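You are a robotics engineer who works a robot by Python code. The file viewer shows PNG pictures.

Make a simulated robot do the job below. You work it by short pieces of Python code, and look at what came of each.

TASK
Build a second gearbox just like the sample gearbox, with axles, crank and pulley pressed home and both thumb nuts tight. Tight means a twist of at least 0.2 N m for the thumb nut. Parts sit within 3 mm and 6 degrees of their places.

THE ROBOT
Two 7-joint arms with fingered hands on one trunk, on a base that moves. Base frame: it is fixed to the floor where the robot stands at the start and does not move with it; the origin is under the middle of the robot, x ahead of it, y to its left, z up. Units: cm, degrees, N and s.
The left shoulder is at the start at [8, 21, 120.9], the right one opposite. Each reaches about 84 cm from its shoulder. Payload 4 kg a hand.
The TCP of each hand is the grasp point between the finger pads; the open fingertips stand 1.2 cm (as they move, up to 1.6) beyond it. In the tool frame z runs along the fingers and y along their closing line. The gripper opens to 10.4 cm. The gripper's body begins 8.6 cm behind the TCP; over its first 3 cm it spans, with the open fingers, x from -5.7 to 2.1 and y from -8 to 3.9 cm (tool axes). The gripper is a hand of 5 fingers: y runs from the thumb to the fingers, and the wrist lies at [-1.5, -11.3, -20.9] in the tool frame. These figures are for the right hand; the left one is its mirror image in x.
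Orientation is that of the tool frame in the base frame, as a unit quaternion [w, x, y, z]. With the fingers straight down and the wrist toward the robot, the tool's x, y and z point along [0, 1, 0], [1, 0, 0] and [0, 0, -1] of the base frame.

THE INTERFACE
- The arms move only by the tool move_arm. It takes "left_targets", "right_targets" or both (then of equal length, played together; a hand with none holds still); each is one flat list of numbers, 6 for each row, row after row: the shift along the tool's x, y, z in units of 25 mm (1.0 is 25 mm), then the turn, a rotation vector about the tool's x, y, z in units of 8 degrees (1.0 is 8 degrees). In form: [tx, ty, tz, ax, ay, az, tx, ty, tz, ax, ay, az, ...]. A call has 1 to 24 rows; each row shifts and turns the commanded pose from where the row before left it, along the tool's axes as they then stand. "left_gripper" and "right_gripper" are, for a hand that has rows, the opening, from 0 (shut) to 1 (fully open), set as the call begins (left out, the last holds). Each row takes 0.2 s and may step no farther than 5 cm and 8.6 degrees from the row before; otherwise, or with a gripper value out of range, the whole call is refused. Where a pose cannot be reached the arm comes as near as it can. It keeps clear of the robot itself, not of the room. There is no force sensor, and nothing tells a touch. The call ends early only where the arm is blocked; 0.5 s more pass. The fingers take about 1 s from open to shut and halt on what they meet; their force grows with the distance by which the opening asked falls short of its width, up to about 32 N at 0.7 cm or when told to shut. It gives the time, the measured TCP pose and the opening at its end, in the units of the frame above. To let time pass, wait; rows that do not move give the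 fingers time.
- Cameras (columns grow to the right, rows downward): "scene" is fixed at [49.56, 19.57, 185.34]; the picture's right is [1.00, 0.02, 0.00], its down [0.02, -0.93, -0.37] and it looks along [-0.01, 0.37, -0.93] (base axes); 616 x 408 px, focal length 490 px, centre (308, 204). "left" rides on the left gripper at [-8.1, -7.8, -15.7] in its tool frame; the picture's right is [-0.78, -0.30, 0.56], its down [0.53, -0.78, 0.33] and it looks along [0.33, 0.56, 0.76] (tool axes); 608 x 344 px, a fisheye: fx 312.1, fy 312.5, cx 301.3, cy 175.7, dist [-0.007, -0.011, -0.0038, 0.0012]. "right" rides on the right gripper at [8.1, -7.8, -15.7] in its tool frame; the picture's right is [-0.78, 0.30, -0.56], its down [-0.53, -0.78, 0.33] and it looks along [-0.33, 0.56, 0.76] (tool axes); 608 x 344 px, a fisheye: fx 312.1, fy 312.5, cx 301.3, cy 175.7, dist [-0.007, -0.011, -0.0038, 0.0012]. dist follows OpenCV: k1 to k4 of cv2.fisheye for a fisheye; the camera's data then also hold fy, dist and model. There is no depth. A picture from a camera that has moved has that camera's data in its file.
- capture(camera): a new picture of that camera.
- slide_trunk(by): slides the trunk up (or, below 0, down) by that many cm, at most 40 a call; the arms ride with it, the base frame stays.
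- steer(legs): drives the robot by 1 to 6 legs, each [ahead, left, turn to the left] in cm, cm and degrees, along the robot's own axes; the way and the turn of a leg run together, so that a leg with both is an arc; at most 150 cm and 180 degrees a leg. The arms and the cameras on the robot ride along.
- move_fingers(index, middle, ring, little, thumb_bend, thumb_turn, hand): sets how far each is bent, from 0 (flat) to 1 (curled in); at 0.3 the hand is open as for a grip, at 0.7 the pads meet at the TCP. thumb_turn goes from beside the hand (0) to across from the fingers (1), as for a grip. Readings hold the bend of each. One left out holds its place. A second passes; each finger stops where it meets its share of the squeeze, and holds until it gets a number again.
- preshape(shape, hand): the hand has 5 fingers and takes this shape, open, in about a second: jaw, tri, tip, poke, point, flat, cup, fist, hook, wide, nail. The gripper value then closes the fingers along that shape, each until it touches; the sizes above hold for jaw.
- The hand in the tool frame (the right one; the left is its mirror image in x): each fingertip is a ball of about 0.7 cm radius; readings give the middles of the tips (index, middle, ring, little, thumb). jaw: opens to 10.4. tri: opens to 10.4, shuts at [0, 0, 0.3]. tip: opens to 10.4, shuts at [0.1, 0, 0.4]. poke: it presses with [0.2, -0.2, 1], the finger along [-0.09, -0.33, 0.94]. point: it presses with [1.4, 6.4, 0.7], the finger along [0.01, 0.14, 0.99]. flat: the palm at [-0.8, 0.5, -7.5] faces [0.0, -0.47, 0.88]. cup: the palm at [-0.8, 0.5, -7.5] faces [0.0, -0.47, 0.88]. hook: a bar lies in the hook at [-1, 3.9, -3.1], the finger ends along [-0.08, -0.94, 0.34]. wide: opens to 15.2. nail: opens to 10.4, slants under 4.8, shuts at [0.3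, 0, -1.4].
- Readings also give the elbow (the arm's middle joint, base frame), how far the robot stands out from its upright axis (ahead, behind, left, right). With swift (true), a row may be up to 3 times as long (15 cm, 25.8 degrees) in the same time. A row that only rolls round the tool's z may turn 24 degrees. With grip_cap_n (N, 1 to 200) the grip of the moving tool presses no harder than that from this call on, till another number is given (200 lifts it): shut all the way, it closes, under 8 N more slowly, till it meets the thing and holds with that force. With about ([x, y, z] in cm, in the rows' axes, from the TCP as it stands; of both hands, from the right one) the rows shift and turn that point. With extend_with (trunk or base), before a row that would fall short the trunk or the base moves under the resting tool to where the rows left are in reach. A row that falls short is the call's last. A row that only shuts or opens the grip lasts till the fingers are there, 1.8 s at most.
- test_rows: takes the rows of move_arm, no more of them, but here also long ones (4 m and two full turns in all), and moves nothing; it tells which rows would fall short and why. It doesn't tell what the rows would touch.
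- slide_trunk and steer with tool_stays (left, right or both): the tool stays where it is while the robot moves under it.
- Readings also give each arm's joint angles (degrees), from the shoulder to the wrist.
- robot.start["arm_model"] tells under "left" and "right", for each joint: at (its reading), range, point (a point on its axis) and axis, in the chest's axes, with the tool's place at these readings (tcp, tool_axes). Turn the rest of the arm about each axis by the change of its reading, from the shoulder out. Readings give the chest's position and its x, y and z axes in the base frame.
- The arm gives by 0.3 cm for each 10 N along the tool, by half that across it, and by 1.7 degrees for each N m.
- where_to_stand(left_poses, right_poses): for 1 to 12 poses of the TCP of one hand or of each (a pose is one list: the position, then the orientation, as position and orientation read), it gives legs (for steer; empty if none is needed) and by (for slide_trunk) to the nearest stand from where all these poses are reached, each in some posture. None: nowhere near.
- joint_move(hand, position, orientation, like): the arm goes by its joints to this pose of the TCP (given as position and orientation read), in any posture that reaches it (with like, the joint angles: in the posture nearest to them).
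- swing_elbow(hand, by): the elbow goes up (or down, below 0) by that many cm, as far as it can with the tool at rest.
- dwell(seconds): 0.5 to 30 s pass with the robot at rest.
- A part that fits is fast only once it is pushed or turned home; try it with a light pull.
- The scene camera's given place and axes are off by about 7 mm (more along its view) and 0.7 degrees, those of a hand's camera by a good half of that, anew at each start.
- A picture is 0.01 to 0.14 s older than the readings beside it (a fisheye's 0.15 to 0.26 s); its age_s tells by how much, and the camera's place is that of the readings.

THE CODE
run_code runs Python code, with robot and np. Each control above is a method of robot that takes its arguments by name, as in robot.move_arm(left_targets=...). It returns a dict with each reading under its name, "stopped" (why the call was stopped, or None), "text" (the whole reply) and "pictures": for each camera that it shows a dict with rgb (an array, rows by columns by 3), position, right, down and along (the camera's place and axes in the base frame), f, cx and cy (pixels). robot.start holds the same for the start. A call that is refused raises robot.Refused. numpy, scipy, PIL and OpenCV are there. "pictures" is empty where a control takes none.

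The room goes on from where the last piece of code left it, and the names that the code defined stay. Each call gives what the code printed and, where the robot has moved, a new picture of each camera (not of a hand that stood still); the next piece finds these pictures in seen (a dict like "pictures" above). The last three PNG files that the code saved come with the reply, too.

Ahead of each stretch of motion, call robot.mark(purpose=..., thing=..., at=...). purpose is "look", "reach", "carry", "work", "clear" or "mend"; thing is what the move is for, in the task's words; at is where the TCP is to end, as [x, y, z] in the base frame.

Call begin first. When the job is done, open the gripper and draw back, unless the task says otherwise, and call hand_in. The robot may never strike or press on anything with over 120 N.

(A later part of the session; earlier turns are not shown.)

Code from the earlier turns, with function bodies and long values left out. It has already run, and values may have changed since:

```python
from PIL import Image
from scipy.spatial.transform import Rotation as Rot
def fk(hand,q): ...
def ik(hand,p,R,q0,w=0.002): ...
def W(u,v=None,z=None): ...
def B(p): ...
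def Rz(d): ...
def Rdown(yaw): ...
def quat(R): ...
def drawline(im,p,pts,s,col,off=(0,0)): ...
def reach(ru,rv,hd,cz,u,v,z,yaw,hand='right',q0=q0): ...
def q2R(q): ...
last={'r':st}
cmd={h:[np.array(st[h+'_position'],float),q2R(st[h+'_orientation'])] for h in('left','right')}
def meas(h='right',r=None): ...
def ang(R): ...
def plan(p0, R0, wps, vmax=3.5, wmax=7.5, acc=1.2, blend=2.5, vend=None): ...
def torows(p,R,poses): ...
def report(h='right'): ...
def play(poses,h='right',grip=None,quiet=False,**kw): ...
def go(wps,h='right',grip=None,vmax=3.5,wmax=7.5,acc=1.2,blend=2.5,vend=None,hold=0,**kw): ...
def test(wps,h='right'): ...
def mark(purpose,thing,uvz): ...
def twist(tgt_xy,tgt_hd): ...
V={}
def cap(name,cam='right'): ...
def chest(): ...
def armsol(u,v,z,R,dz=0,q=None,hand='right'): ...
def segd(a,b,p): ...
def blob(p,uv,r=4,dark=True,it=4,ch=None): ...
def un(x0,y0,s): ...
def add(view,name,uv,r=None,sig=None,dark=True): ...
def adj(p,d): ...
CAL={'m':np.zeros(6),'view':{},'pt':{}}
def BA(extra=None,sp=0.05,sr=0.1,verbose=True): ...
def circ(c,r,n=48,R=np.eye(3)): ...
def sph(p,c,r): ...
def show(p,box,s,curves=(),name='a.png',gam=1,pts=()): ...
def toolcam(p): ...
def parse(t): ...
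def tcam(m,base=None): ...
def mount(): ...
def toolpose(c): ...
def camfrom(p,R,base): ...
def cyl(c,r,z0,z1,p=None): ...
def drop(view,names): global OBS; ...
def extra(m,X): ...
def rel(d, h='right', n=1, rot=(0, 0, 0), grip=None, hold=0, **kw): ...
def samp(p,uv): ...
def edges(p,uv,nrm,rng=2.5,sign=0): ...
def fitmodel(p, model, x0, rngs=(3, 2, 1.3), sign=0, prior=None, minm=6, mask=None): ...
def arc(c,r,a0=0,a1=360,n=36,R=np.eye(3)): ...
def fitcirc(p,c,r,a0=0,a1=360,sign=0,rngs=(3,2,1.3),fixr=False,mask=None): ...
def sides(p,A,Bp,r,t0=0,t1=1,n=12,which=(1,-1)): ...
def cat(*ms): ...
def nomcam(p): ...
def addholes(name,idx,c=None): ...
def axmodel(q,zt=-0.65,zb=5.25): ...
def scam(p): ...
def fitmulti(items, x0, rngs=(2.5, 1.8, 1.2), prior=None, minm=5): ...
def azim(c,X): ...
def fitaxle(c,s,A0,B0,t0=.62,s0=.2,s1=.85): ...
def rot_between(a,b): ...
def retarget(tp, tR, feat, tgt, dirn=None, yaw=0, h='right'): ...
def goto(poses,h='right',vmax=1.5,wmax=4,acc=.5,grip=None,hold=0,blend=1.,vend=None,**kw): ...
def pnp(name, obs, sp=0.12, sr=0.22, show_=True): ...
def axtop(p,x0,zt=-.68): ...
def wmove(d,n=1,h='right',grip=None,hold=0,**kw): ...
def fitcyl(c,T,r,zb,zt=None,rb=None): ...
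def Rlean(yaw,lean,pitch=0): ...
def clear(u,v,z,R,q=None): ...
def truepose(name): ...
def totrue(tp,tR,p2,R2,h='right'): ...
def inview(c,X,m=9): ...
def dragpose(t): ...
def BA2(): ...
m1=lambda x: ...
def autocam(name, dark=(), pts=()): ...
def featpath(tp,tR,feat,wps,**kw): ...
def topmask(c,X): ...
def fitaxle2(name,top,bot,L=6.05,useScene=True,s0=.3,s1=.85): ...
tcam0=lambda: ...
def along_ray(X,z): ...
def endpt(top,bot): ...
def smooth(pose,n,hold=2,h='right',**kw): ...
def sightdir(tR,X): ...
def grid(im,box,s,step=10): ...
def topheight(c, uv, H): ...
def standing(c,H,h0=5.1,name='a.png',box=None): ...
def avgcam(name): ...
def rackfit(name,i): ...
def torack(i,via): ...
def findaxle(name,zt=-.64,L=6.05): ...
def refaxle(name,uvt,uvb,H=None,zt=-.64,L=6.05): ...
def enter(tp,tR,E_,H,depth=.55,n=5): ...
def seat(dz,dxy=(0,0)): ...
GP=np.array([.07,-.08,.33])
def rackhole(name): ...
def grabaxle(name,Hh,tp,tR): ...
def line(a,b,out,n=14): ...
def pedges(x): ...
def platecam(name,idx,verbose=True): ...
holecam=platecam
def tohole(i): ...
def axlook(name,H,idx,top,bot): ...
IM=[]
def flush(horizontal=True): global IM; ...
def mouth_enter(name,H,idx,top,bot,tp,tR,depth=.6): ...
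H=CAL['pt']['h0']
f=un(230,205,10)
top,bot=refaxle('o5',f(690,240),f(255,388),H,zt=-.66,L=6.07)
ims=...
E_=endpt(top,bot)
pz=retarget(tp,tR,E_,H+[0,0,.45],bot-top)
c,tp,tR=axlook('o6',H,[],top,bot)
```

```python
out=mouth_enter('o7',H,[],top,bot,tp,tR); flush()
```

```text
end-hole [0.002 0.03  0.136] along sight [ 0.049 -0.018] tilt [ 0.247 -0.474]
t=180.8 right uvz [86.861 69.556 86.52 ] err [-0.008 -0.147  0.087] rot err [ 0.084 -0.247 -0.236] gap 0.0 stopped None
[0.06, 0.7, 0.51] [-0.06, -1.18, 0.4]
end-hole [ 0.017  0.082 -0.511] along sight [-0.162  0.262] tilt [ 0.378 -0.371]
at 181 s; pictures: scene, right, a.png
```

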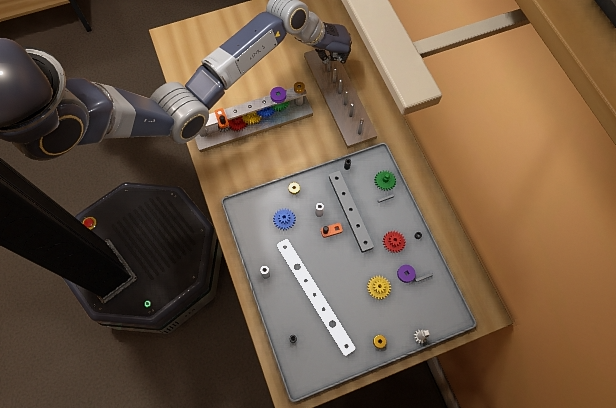

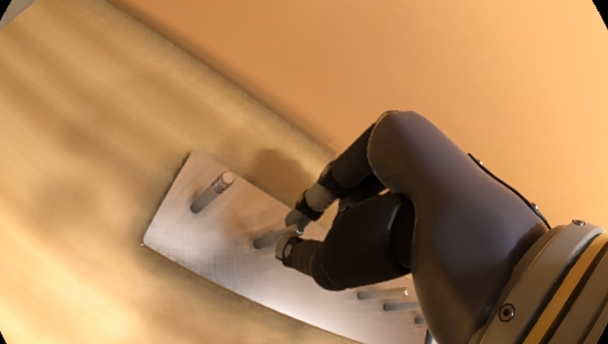

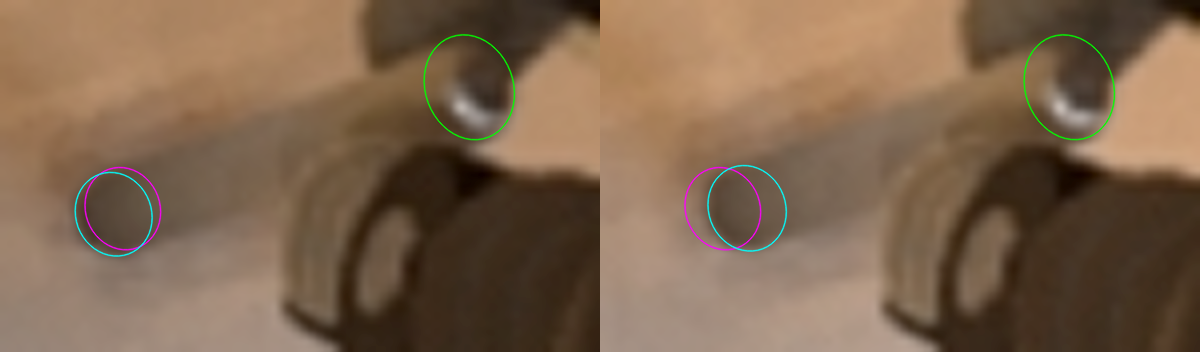

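```python
seat(.8,(-.02,-.04))
H=B(CAL['pt']['h0']); mark('reach','axle',(H[0]+.2,H[1]-.2,89.8))
t=B(cmd['right'][0]); go([(t[0],t[1],88,0),(H[0]+.2,H[1]-.2,89.8,0)],blend=1)
r=robot.preshape(shape='poke',hand='right'); last['r']=r; print(r['text'])
cap('p1'); c=holecam('p1',[]); tp,tR=toolpose(c)
show(c,(200,160,440,344),4,[circ(CAL['pt']['h%d'%i]+[0,0,5.0],.39) for i in range(5)]+[sph(c,tp+tR@np.array(r['right_fingertips'][0]),.7)],gam=.8);
```

```text
t=182.1 right uvz [87.071 69.622 86.02 ] err [ 0.222 -0.041  0.387] rot err [ 0.083 -0.247 -0.395] gap 0.08 stopped None
t=184.7 right uvz [87.069 69.644 89.95 ] err [0.054 0.035 0.15 ] rot err [ 0.19   0.128 -0.238] gap 1.74 stopped None
time_s: 186.3
left_position: [-4.87, 118.63, 109.26]
left_orientation: [0.0, 0.411, 0.912, -0.001]
left_finger_gap: 10.36
left_shape: jaw
left_bend: [0.3, 0.3, 0.3, 0.3, 0.3, 0.97]
left_fingertips: [[-0.51, 5.81, 0.28], [1.09, 5.94, 0.41], [2.79, 5.98, 0.03], [4.3, 5.63, -1.89], [-0.04, -5.9, 0.2]]
left_joint angles: [85.6, 50.3, -47.9, 120.7, 59.4, -103.5, 4.4]
left_elbow: [-30.52, 102.91, 106.65]
right_position: [54.67, 97.21, 89.97]
right_orientation: [-0.002, 0.561, 0.828, 0.0]
right_finger_gap: 0.0
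right_shape: poke
right_bend: [0.69, 0.9, 0.91, 0.93, 1.0, 0.94]
right_fingertips: [[0.19, 0.41, 0.39], [-0.96, -0.44, -4.23], [-2.51, -0.7, -4.99], [-3.81, -0.78, -5.75], [1.19, 0.07, -3.75]]
right_joint angles: [-8.8, 45.5, 4.8, 53.7, -19.2, -65.3, 26.9]
right_elbow: [24.23, 70.13, 104.44]
trunk travel left (down, up): [-64.3, 19.7]
robot x, y, heading: [-8.2, 65.17, 41.0]
stands out: [72.9, 27.0, 50.6, 28.2]
chest position: [-8.17, 65.46, 126.84]
chest axes: [[0.7503, 0.6611, -0.0024], [-0.6611, 0.7503, -0.001], [0.0011, 0.0023, 1.0]]
platecam p1 [ 0.045  0.013 -0.005 -0.015  0.048 -0.008] med 0.09
at 186 s; pictures: scene, right, a.png
```

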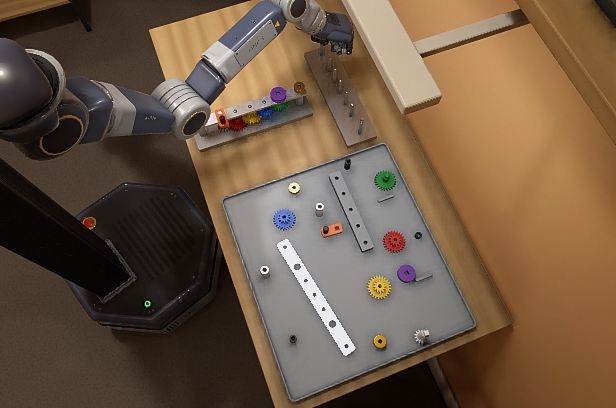

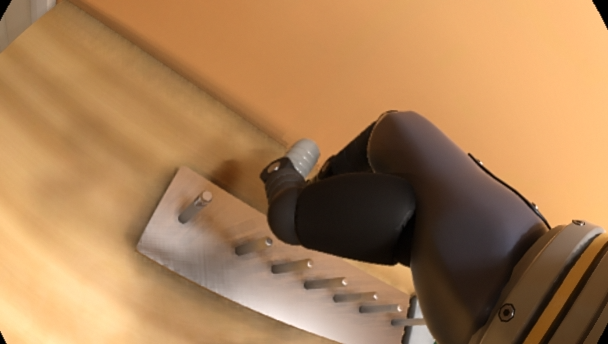

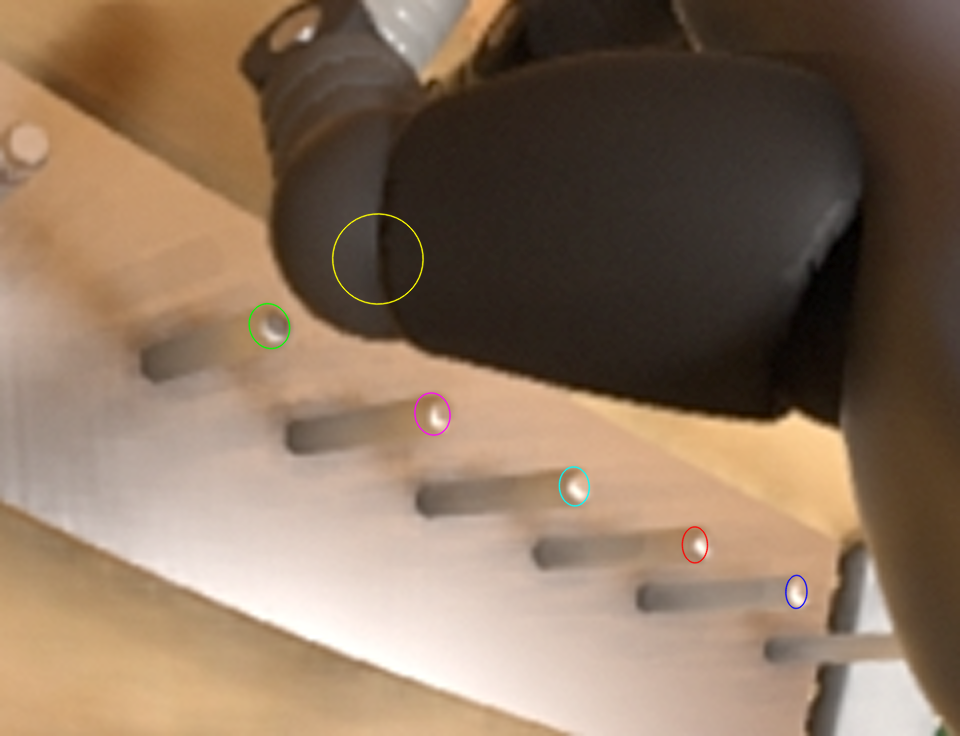

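```python
for i in range(5):
    try: print(i,standing(c,CAL['pt']['h%d'%i],name=None))
    except Exception as e: print(i,e)
print(B(tp),B(meas()[0]),B(cmd['right'][0]))
PK=np.array([0.2,0.25,1.07])
pz=retarget(tp,tR,PK,CAL['pt']['h0']+[0,0,5.12+.35]); mark('reach','axle',B(pz[0])); r=smooth(pz,4,hold=1); print(r['right_fingertips'][0],r['right_bend'])
cap('p2'); c=holecam('p2',[]); tp,tR=toolpose(c); print('tip-top',B(tp+tR@PK-CAL['pt']['h0']-[0,0,5.12]))
```

```text
0 (array([ 4.988, -0.046]), np.float64(0.11035551533524947))
1 (array([ 5.152, -0.03 ]), np.float64(0.12134807520825294))
2 (array([ 4.394, -0.007]), np.float64(0.25055512661166646))
3 (array([4.642, 0.017]), np.float64(0.30162690386090274))
4 (array([4.479, 0.066]), np.float64(0.21158583121625732))
[87.153 69.489 90.025] [87.105 69.652 89.97 ] [87.015 69.609 89.8  ]
t=187.6 right uvz [86.512 69.654 88.31 ] err [ 0.083 -0.068  0.199] rot err [ 0.19   0.128 -0.238] gap 0.0 stopped None
[0.26, 0.1, 0.28] [0.71, 0.93, 0.95, 0.96, 1.0, 1.0]
platecam p2 [ 0.029 -0.021  0.066  0.019  0.039 -0.002] med 0.08
tip-top [-0.01   0.026  0.444]
at 188 s; pictures: scene, right
```

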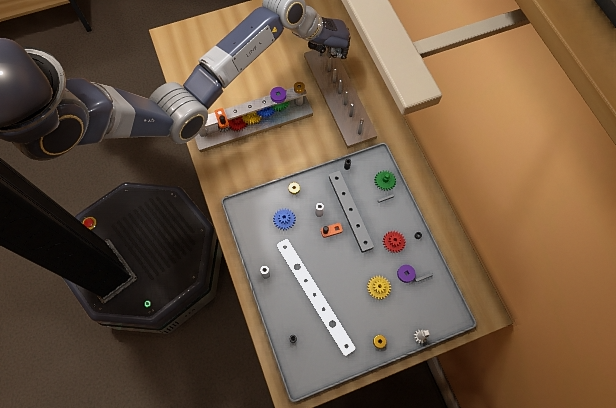

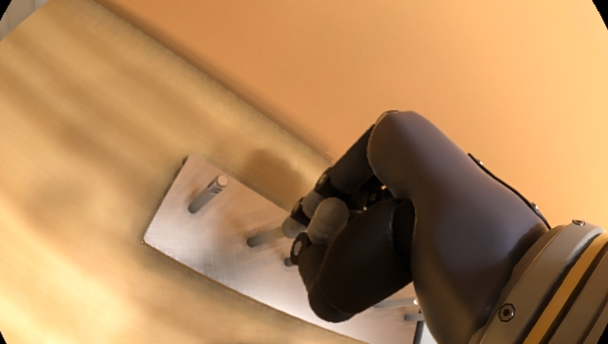

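```python
print(last['r']['right_fingertips'])
q=tcam(CAL['m'],V['p2'])
show(c,(240,190,340,275),10,[circ(CAL['pt']['h0']+[0,0,4.99],.39),sph(c,tp+tR@np.array([.26,.05,.33]),.7)],gam=.7);
```

```text
[[0.26, 0.1, 0.28], [-0.91, -0.43, -4.66], [-2.49, -0.68, -5.5], [-3.69, -0.78, -6.2], [0.55, -0.37, -4.12]]
at 188 s; pictures: a.png
```

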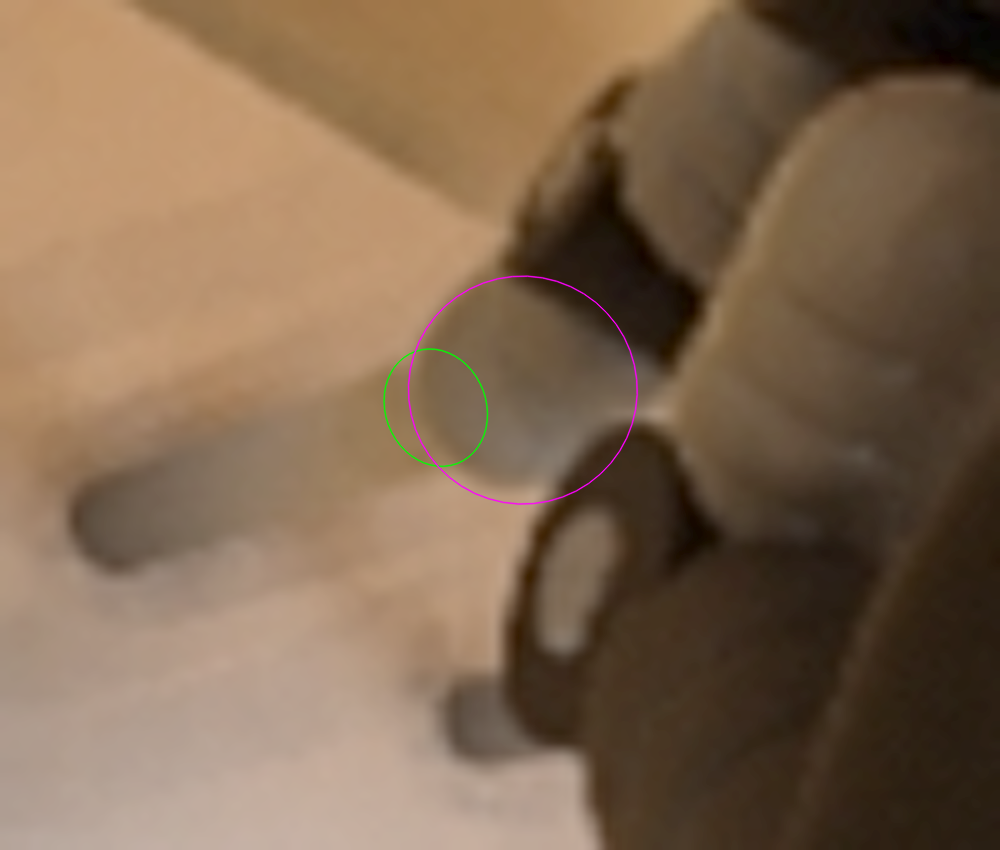

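```python
PK=np.array([0.24,0.12,1.03])
pz=retarget(tp,tR,PK,CAL['pt']['h0']+[0,0,5.1-.85]); mark('work','axle',B(pz[0])); r=smooth(pz,5,hold=1); print(r['right_fingertips'][0],r['right_bend'])
cap('p3'); c3=holecam('p3',[]); tp3,tR3=toolpose(c3); print('tip-hole',B(tp3+tR3@PK-CAL['pt']['h0']),B(tp3),B(meas()[0]),B(cmd['right'][0]),np.degrees(Rot.from_matrix(tR.T@tR3).as_rotvec()))
show(c3,(240,190,340,275),8,[circ(CAL['pt']['h0']+[0,0,4.99],.39),sph(c3,tp3+tR3@np.array([.24,.12,.33]),.7)],gam=.7);
```

```text
t=189.3 right uvz [86.764 69.822 87.79 ] err [0.193 0.17  1.033] rot err [ 0.449 -0.665 -0.397] gap 0.0 stopped None
[0.29, -0.21, 0.21] [0.71, 0.93, 0.95, 0.96, 1.0, 1.0]
platecam p3 [ 0.045  0.02   0.008 -0.008  0.043 -0.031] med 0.06
tip-hole [0.14  0.128 4.977] [86.823 69.691 87.8  ] [86.764 69.822 87.79 ] [86.57  69.652 86.757] [-0.692  0.24   0.127]
at 189 s; pictures: scene, right, a.png
```

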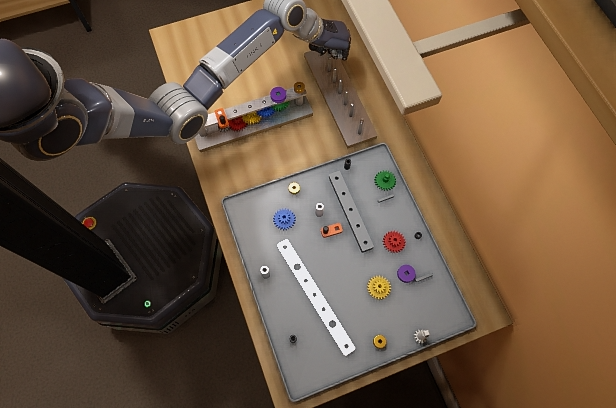

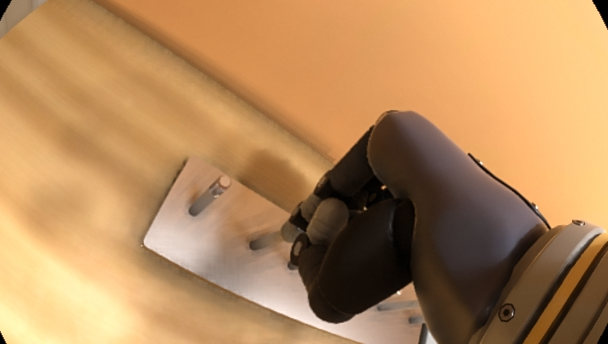

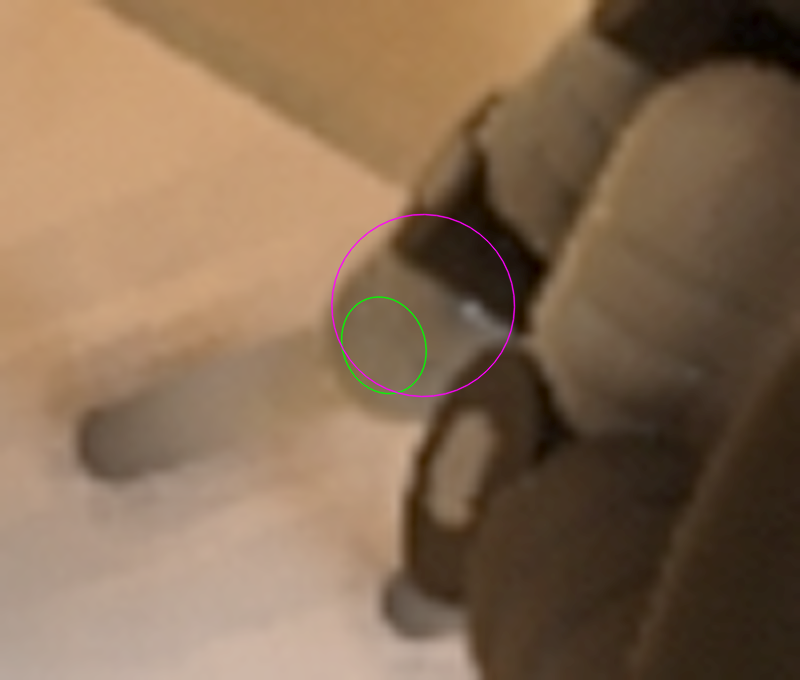

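```python
mark('work','axle',B(cmd['right'][0])+[0,0,-.4]); r=wmove((0,0,-.4),2,hold=1); print(r['right_fingertips'][0],r['right_bend'])
cap('p4'); c4=holecam('p4',[]); tp4,tR4=toolpose(c4); ft=np.array(r['right_fingertips'][0]); print('tipc-hole',B(tp4+tR4@ft-CAL['pt']['h0']),B(tp4),B(meas()[0]),B(cmd['right'][0]),np.degrees(Rot.from_matrix(tR.T@tR4).as_rotvec()))
Image.fromarray(np.hstack([show(cc,(240,200,320,265),8,[circ(CAL['pt']['h0']+[0,0,4.99],.39),sph(cc,CAL['pt']['h0']+[0,0,5.1+.65],.65)],gam=.7,name=None) for cc in (c3,c4)])).save('a.png')
```

```text
t=190.1 right uvz [86.821 69.777 87.83 ] err [0.251 0.125 1.473] rot err [ 0.577 -0.855 -0.397] gap 0.0 stopped None
[0.29, -0.21, 0.21] [0.72, 0.93, 0.95, 0.96, 1.0, 1.0]
platecam p4 [ 0.055 -0.01   0.02   0.024  0.054 -0.026] med 0.11
tipc-hole [-0.076  0.152  5.836] [86.944 69.668 87.843] [86.821 69.777 87.83 ] [86.57  69.652 86.357] [-1.047  0.411  0.096]
at 190 s; pictures: scene, a.png
```

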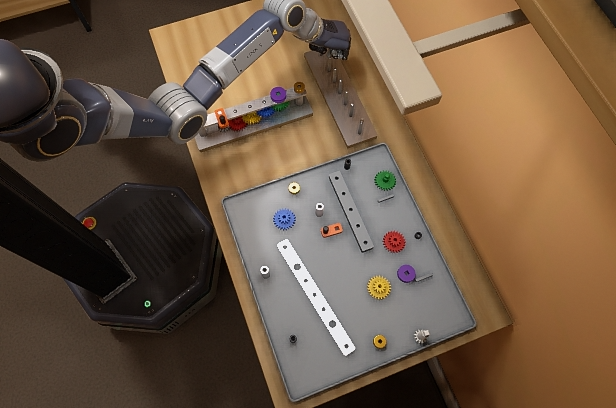

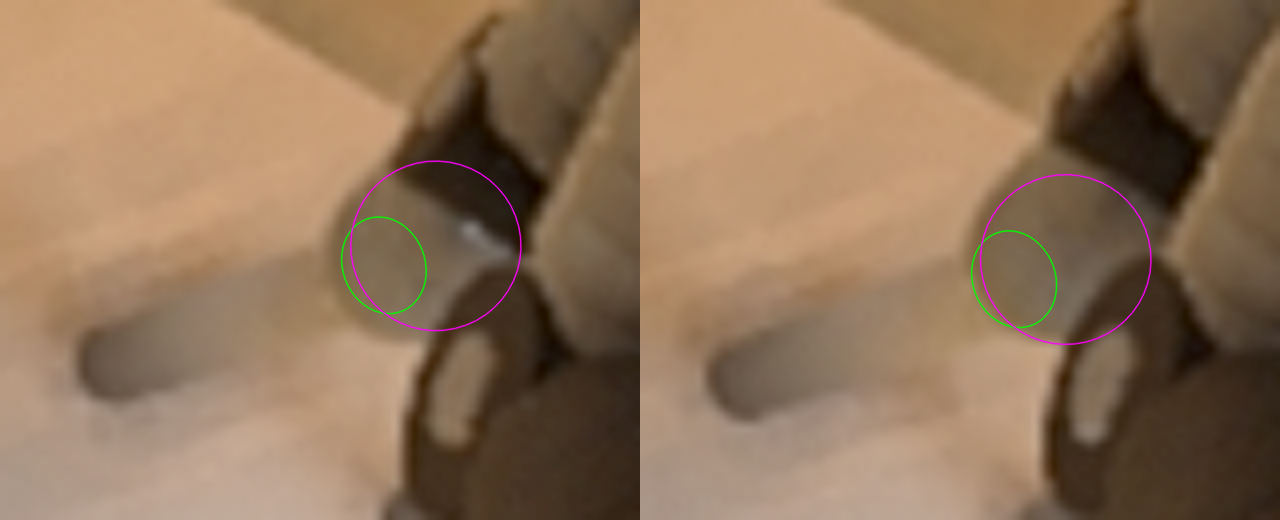

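```python
P0=cmd['right'][0].copy(); P0[2]=87.65; RP=cmd['right'][1].copy()
def press_ax(i,F=1.2):
    d=CAL['pt']['h%d'%i]-CAL['pt']['h0']; d[2]=0; p=P0+d+W(0,-.05,0); q=cmd['right'][0]
    mark('reach','axle',B(p+[0,0,.45]))
    ps=plan(*cmd['right'],[(np.r_[q[:2],88.9],RP),(np.r_[p[:2],88.9],RP),(p+[0,0,.45],RP)],1.5,4,.7,.7,vend=.2)
    r=play(ps+[ps[-1]],quiet=True)
    cap('q%da'%i); c=holecam('q%da'%i,[],False); tp,tR=toolpose(c); off=tp+tR@PK-CAL['pt']['h%d'%i]-[0,0,5.1]; print(i,'tip-top',B(off),r['right_fingertips'][0])
    IM.append(show(c,(240,200,320,265),6,[circ(CAL['pt']['h%d'%i]+[0,0,4.99],.39),sph(c,tp+tR@(PK-[0,0,.7]),.65)],gam=.7,name=None))
    if np.linalg.norm(off[:2])>.35 or abs(off[2]-.5)>.4: print('abort'); return
    pz=(cmd['right'][0]-off+W(0,-.06,-F),RP); mark('work','axle',B(pz[0])); r=smooth(pz,5,hold=1)
    cap('q%db'%i); c=holecam('q%db'%i,[],False); tp,tR=toolpose(c); print('  pressed: tcp',B(tp-CAL['pt']['h%d'%i]),r['right_fingertips'][0])
    IM.append(show(c,(240,200,320,265),6,[circ(CAL['pt']['h%d'%i]+[0,0,4.99],.39),sph(c,CAL['pt']['h%d'%i]+[0,0,5.75],.65)],gam=.7,name=None))
press_ax(1); flush()
```

```text
1 tip-top [-0.157 -0.196  0.636] [0.11, 0.0, 0.31]
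t=193.4 right uvz [87.187 66.038 87.72 ] err [ 0.441 -0.097  1.456] rot err [ 0.641 -0.95  -0.238] gap 0.0 stopped None
  pressed: tcp [ 0.279 -0.343  5.999] [0.41, -0.37, 0.12]
at 193 s; pictures: scene, right, a.png
```

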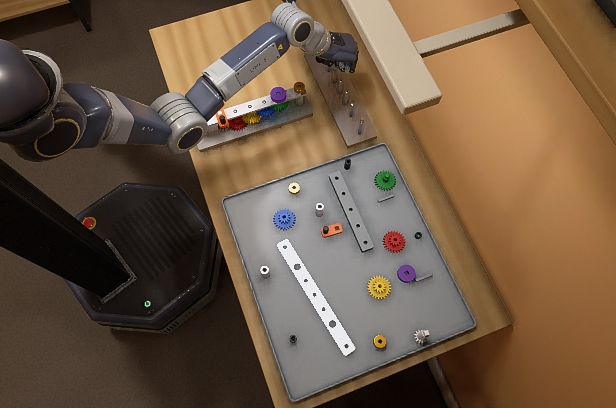

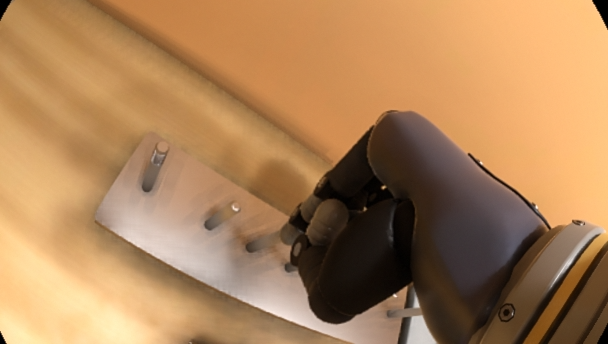

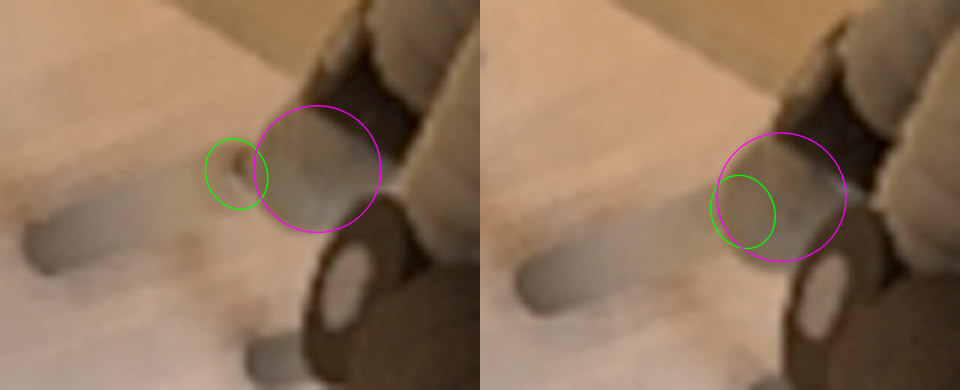

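```python
P0+=W(.1,.1,-.1)
for i in (2,3,4): press_ax(i,1.1)
Image.fromarray(np.vstack([np.hstack(IM[0::2]),np.hstack(IM[1::2])])).save('a.png'); IM.clear()
```

```text
2 tip-top [ 0.034 -0.111  0.462] [0.24, 0.02, 0.23]
t=196.6 right uvz [87.046 62.352 87.72 ] err [ 0.372 -0.195  1.282] rot err [ 0.418 -0.824 -0.238] gap 0.0 stopped None
  pressed: tcp [ 0.208 -0.267  5.939] [0.18, -0.08, 0.28]
3 tip-top [ 0.005 -0.106  0.31 ] [0.15, 0.13, 0.36]
t=200.1 right uvz [87.186 58.694 87.71 ] err [ 0.461 -0.247  1.12 ] rot err [ 0.418 -0.824 -0.238] gap 0.0 stopped None
  pressed: tcp [ 0.288 -0.357  5.893] [0.31, -0.22, 0.15]
4 tip-top [ 0.023 -0.166  0.168] [0.22, 0.09, 0.31]
t=203.5 right uvz [87.044 55.461 87.88 ] err [0.315 0.061 1.148] rot err [ 0.418 -0.824 -0.397] gap 0.0 stopped None
  pressed: tcp [ 0.063 -0.024  6.031] [0.33, -0.12, 0.2]
at 204 s; pictures: scene, right, a.png
```

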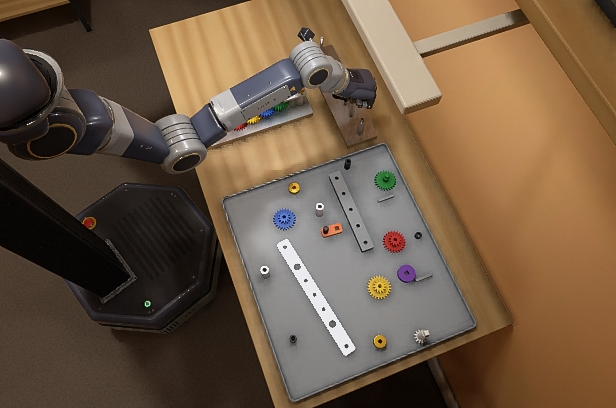

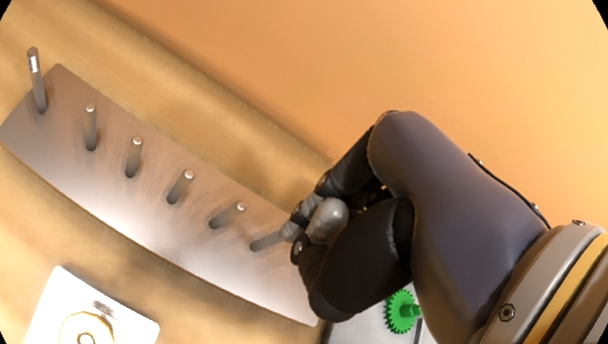

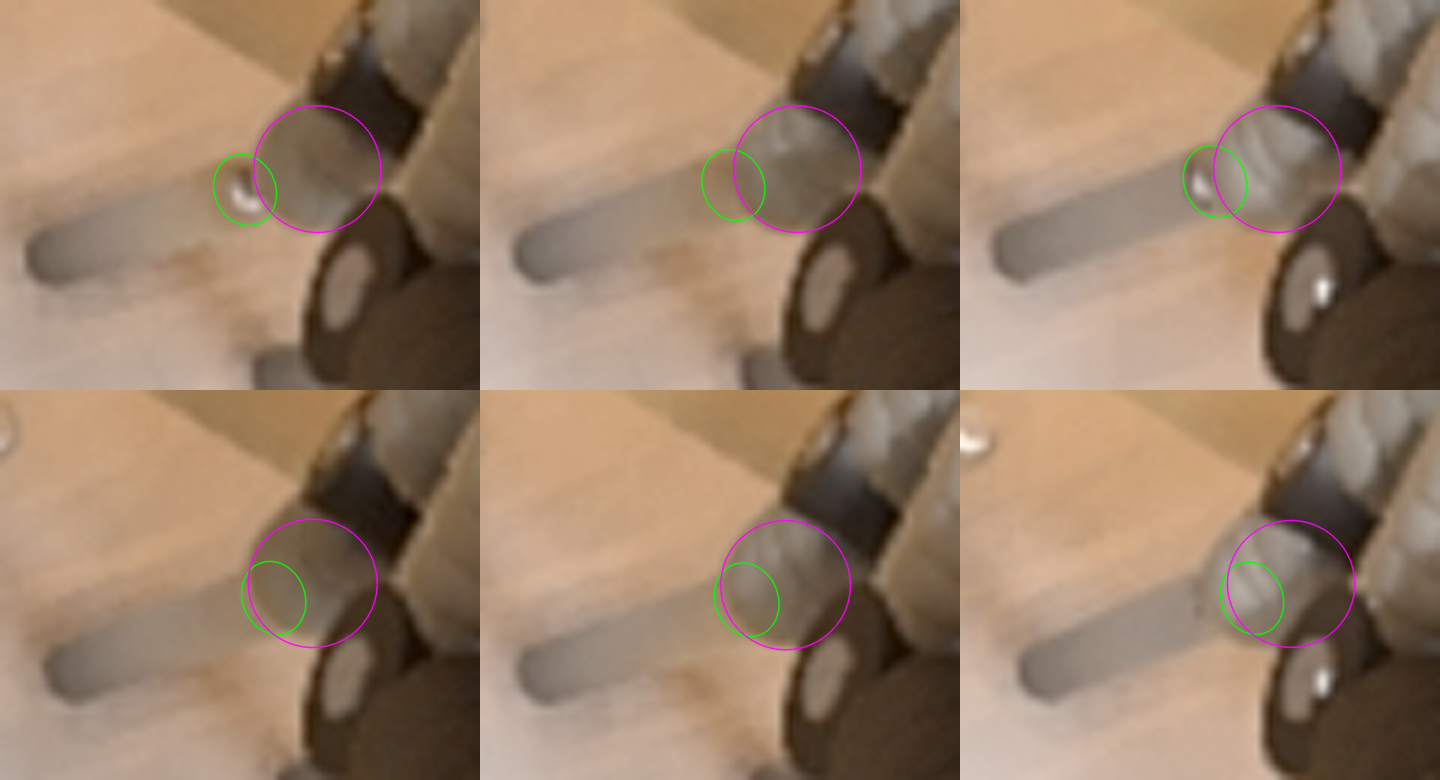

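```python
c=CAL['C']['q4b'] if 'q4b' in CAL['C'] else holecam('q4b',[])
for i in range(4):
    try: print(i,standing(c,CAL['pt']['h%d'%i],name=None))
    except Exception as e: print(i,e)
c2=CAL['C']['q4a']
for i in range(4):
    try: print(i,standing(c2,CAL['pt']['h%d'%i],name=None))
    except Exception as e: print(i,e)
show(c,(60,90,300,260),5,[(circ(CAL['pt']['h%d'%i]+[0,0,z],.39),k) for i in range(5) for k,z in enumerate((0,4.97))],gam=.8);
```

```text
0 cannot unpack non-iterable NoneType object
1 (array([5.011, 0.009]), np.float64(0.03941344492215629))
2 (array([ 5.054, -0.001]), np.float64(0.07151007476028269))
3 (array([ 5.032, -0.002]), np.float64(0.09942439467019143))
0 cannot unpack non-iterable NoneType object
1 (array([5.031, 0.001]), np.float64(0.02439823713433895))
2 (array([ 5.044, -0.005]), np.float64(0.05039537857543724))
3 (array([ 5.053, -0.014]), np.float64(0.05455444288293977))
at 204 s; pictures: a.png
```

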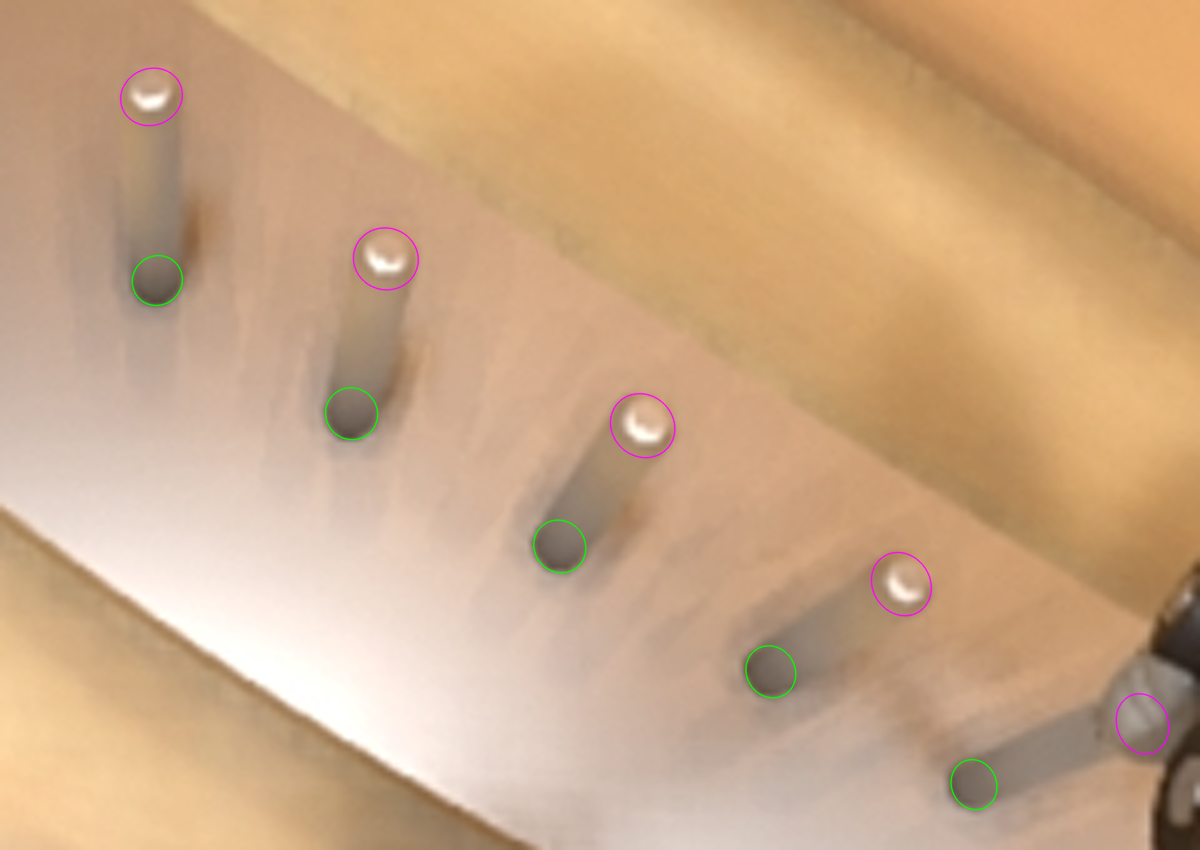

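```python
H=CAL['pt']['h4']; h=B(H)
mark('clear','axle',(h[0]+.1,h[1]-.1,89.6)); t=B(cmd['right'][0]); go([(t[0],t[1],88.3,0),(h[0]+.1,h[1]-.1,89.6,0)],blend=.8,quiet=True)
r=robot.preshape(shape='tip',hand='right'); last['r']=r
mark('reach','axle',(h[0]+.1,h[1]-.1,86.3)); r=go([(h[0]+.1,h[1]-.1,88.3,0)],grip=0.19,vmax=.4,hold=1); print(r['right_fingertips'])
cap('u1'); c=holecam('u1',[]); tp,tR=toolpose(c)
pz=retarget(tp,tR,GP,H+[0,0,4.4]); print(GP,B(pz[0]))
show(c,(220,170,360,290),6,[circ(H+[0,0,5.03],.39)],gam=.8);
```

```text
t=207.1 right uvz [87.173 55.193 88.5  ] err [ 0.177 -0.108  0.2  ] rot err [ 0.254  0.033 -0.238] gap 2.39 stopped None
[[0.09, 1.73, 0.41], [-0.91, -0.43, -4.66], [-2.49, -0.68, -5.5], [-3.69, -0.78, -6.2], [-0.05, -2.06, 0.28]]
platecam u1 [ 0.009  0.018  0.023 -0.064  0.046  0.047] med 0.08
[ 0.07 -0.08  0.33] [86.844 55.56  86.367]
at 207 s; pictures: scene, right, a.png
```

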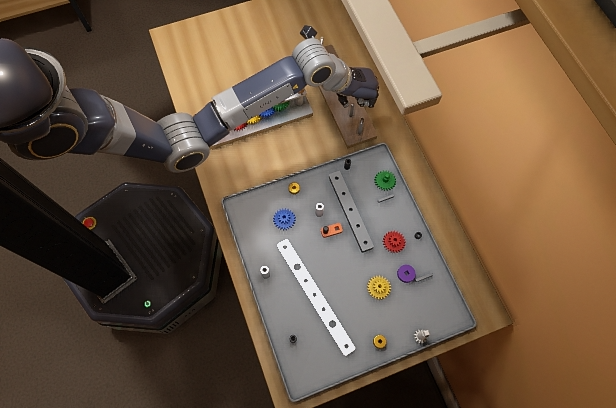

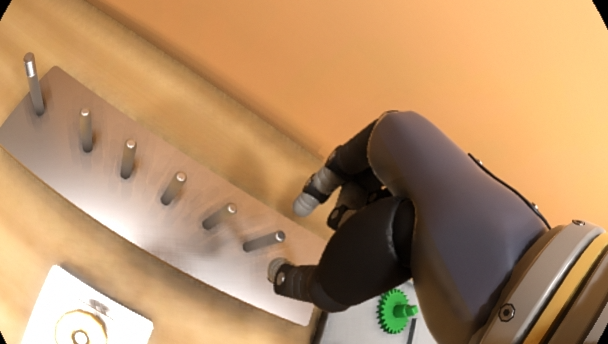

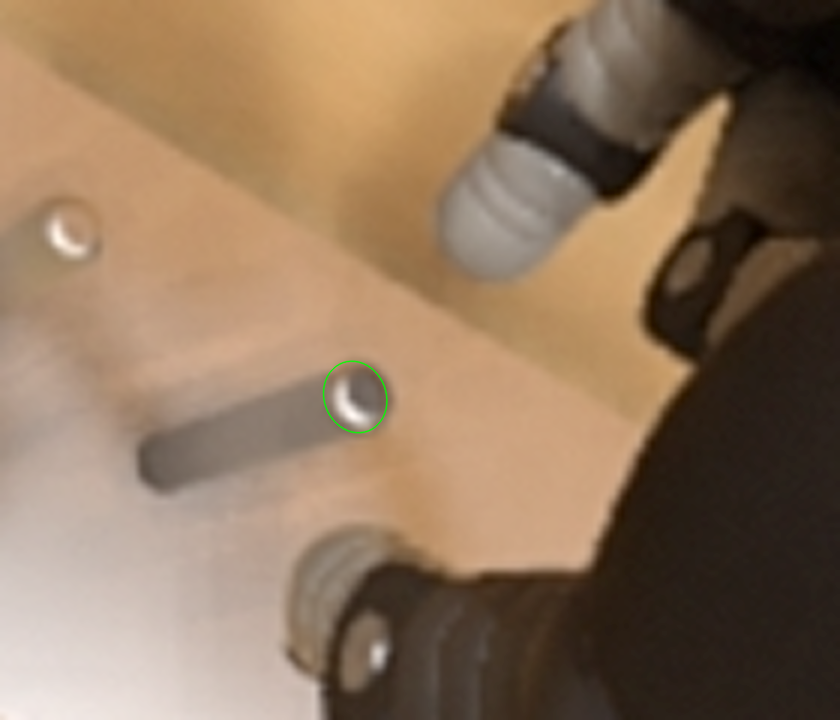

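```python
pz=(pz[0]+W(0,-.1,0),pz[1]); mark('reach','axle',B(pz[0])); smooth(pz,4,hold=0)
mark('work','axle',B(pz[0])+[0,0,.45]); r=wmove((0,0,0),1,grip=0,grip_cap_n=6,hold=1)
cap('u2'); c2=holecam('u2',[]); 
r=wmove((0,0,.45),3,hold=1); cap('u3'); c3=holecam('u3',[])
print(B(toolpose(c2)[0]),B(toolpose(c3)[0]))
Image.fromarray(np.hstack([show(cc,(240,200,325,265),8,[circ(H+[0,0,5.03],.39),circ(H,.4)],gam=.7,name=None) for cc in (c2,c3)])).save('a.png')
```

```text
t=208.3 right uvz [86.94  55.309 86.51 ] err [ 0.096 -0.151  0.143] rot err [ 0.19   0.128 -0.238] gap 1.83 stopped None
t=210.0 right uvz [86.949 55.305 86.52 ] err [ 0.105 -0.154  0.153] rot err [ 0.254  0.033 -0.238] gap 0.73 stopped None
platecam u2 [-0.013  0.01   0.029 -0.071  0.034  0.053] med 0.08
t=210.9 right uvz [86.983 55.443 86.98 ] err [ 0.139 -0.017  0.163] rot err [ 0.254  0.033 -0.238] gap 0.73 stopped None
platecam u3 [-0.043  0.079  0.127 -0.157  0.026 -0.009] med 0.10
[86.962 55.285 86.548] [86.982 55.272 86.891]
at 211 s; pictures: scene, right, a.png
```

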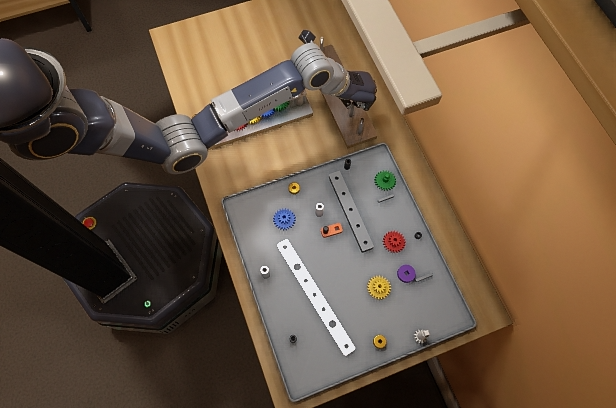

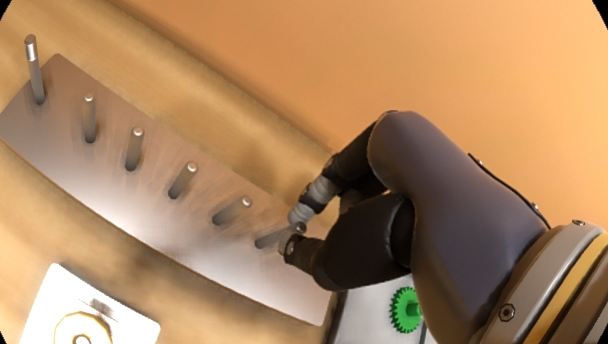

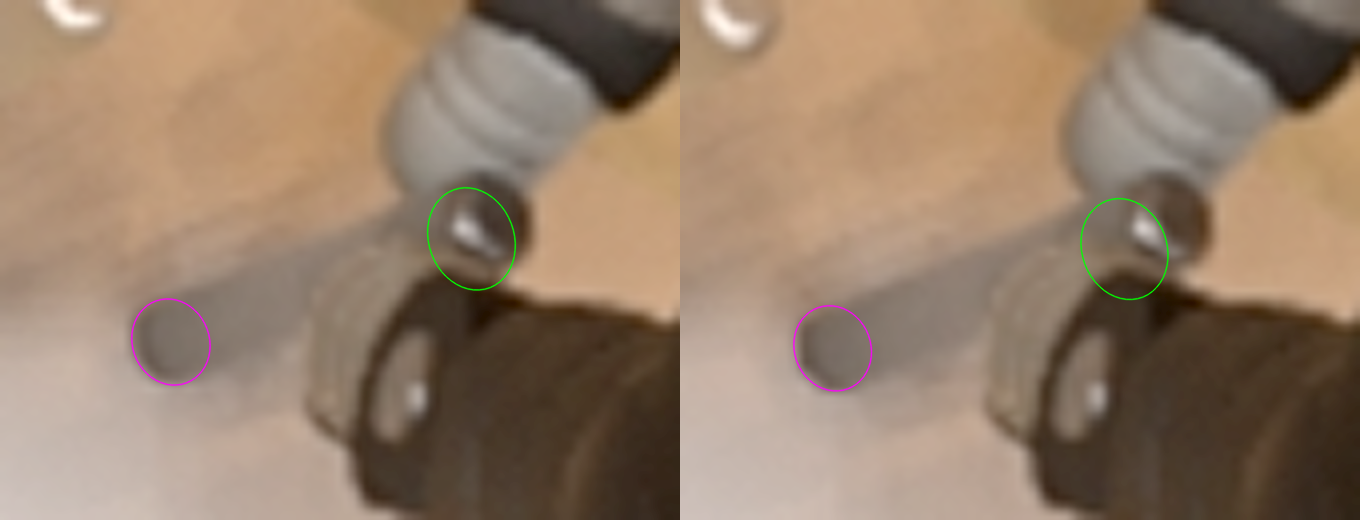

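```python
def standing2(c,H,h0=5.03):
    az=azim(c,H)
    m=lambda x: arc([H[0]+x[1]*np.sin(np.radians(az)),H[1]-x[1]*np.cos(np.radians(az)),H[2]+x[0]],.39,az+180-80,az+180+80,16)
    out=[]
    for h in (h0-.2,h0,h0+.2):
        try: x,e,res=fitmodel(c,m,[h,0],rngs=(1.5,1.2),sign=1,minm=8)
        except Exception: continue
        if len(e)>=10: out.append((res-len(e)*.01,x,len(e),res))
    if not out: return None
    b=min(out,key=lambda t:t[0]); return b[1],b[2],b[3],az
for i in range(5):
    print('axle',i)
    for k in ['p1','p2','q1a','q1b','q2a','q2b','q3a','q3b','q4a','q4b','u1','u2','u3']:
        pressed={'p1':-1,'p2':-1,'q1a':0,'q1b':0,'q2a':1,'q2b':1,'q3a':2,'q3b':2,'q4a':3,'q4b':3}.get(k,4)
        if i>pressed and k!='p1': continue
        o=standing2(CAL['C'][k],CAL['pt']['h%d'%i])
        if o: print('   ',k,o[0],o[1],'%.2f az %.0f'%(o[2],o[3]))
```

```text
axle 0
    p1 [ 4.992 -0.051] 16 0.10 az 156
    q1a [ 5.118 -0.02 ] 10 0.06 az 176
    q2a [5.073 0.001] 16 0.06 az -160
    q2b [ 5.098 -0.017] 16 0.05 az -160
    q3a [5.11  0.004] 11 0.09 az -135
    q3b [ 5.069 -0.012] 12 0.08 az -134
axle 1
    p1 [ 5.14  -0.034] 11 0.08 az 145
    q2a [ 5.088 -0.001] 16 0.10 az 175
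    q2b [ 5.096 -0.028] 16 0.03 az 175
    q3a [ 5.088 -0.006] 14 0.05 az -160
    q3b [ 5.135 -0.022] 14 0.12 az -160
    q4a [5.029 0.001] 15 0.03 az -134
    q4b [5.069 0.005] 15 0.04 az -137
    u1 [ 5.109 -0.   ] 13 0.10 az -134
    u3 [ 5.09  -0.012] 11 0.06 az -136
axle 2
    q3a [ 5.116 -0.004] 16 0.09 az 175
    q3b [ 5.064 -0.026] 15 0.05 az 175
    q4a [ 5.073 -0.004] 16 0.06 az -159
    q4b [ 5.098 -0.005] 14 0.08 az -162
    u1 [ 5.081 -0.006] 16 0.06 az -160
    u2 [ 5.122 -0.002] 14 0.05 az -162
    u3 [ 5.12  -0.012] 16 0.06 az -162
axle 3
    p1 [4.639 0.018] 14 0.28 az 134
    q4a [ 5.048 -0.016] 16 0.06 az 176
    q4b [5.084 0.006] 10 0.12 az 174
    u1 [ 5.055 -0.014] 16 0.15 az 174
    u2 [ 5.046 -0.026] 16 0.16 az 173
    u3 [ 5.11  -0.024] 16 0.16 az 173
axle 4
    p1 [4.559 0.137] 14 0.19 az 131
    u1 [ 5.122 -0.043] 16 0.07 az 157
    u2 [5.274 0.066] 16 0.11 az 156
    u3 [5.558 0.069] 16 0.14 az 156
at 211 s; pictures: none, as the robot has not moved
```

```python
mark('mend','axle',B(cmd['right'][0])+[0,0,1.4]); r=smooth((cmd['right'][0]+[0,0,1.4],cmd['right'][1]),5,hold=1,grip_cap_n=8)
cap('u4'); c=holecam('u4',[]); tp,tR=toolpose(c); print(B(tp))
show(c,(230,205,330,275),10,[circ(H,.4)],gam=.8);
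```

```text
t=212.5 right uvz [86.832 55.256 88.39 ] err [-0.012 -0.204  0.173] rot err [ 0.19   0.128 -0.238] gap 0.63 stopped None
platecam u4 [-0.013 -0.056  0.012  0.006  0.012  0.085] med 0.10
[86.921 55.252 88.364]
at 213 s; pictures: scene, right, a.png
```

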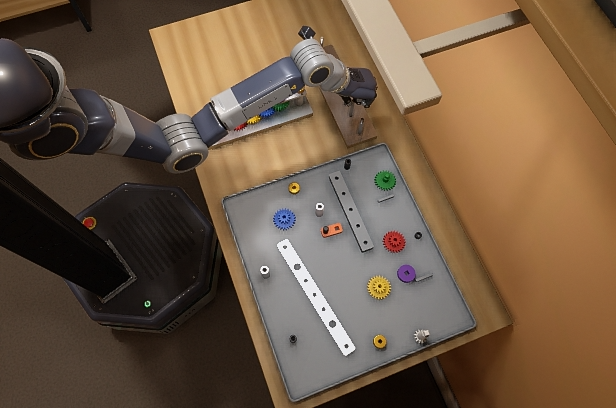

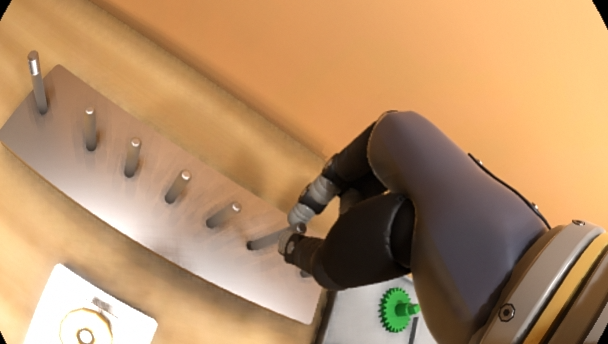

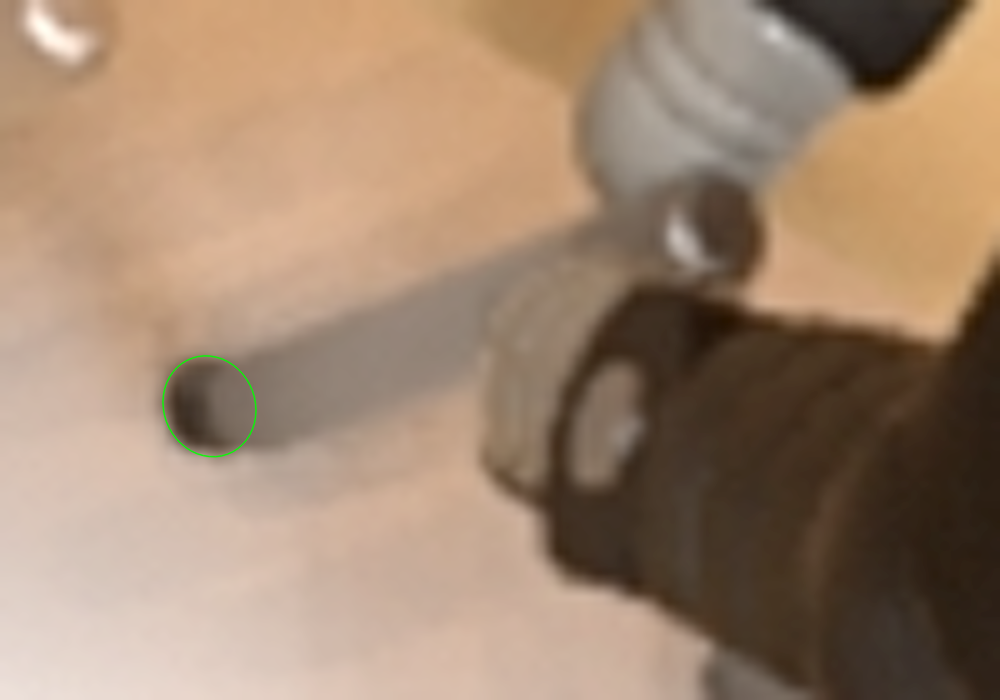

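```python
top,bot=refaxle('u4',f(708,235),f(252,400),H,zt=-.33,L=6.07)
E_=endpt(top,bot); d=B(tR@(bot-top)); print('tilt',np.degrees(d[:2]/-d[2]),B(tp+tR@E_-H))
```

```text
top [ 0.046  0.078 -0.33 ] bot [ 0.075 -0.101  5.74 ] res 0.11
tilt [-1.765  0.53 ] [-0.087 -0.048  0.698]
at 213 s; pictures: b.png
```

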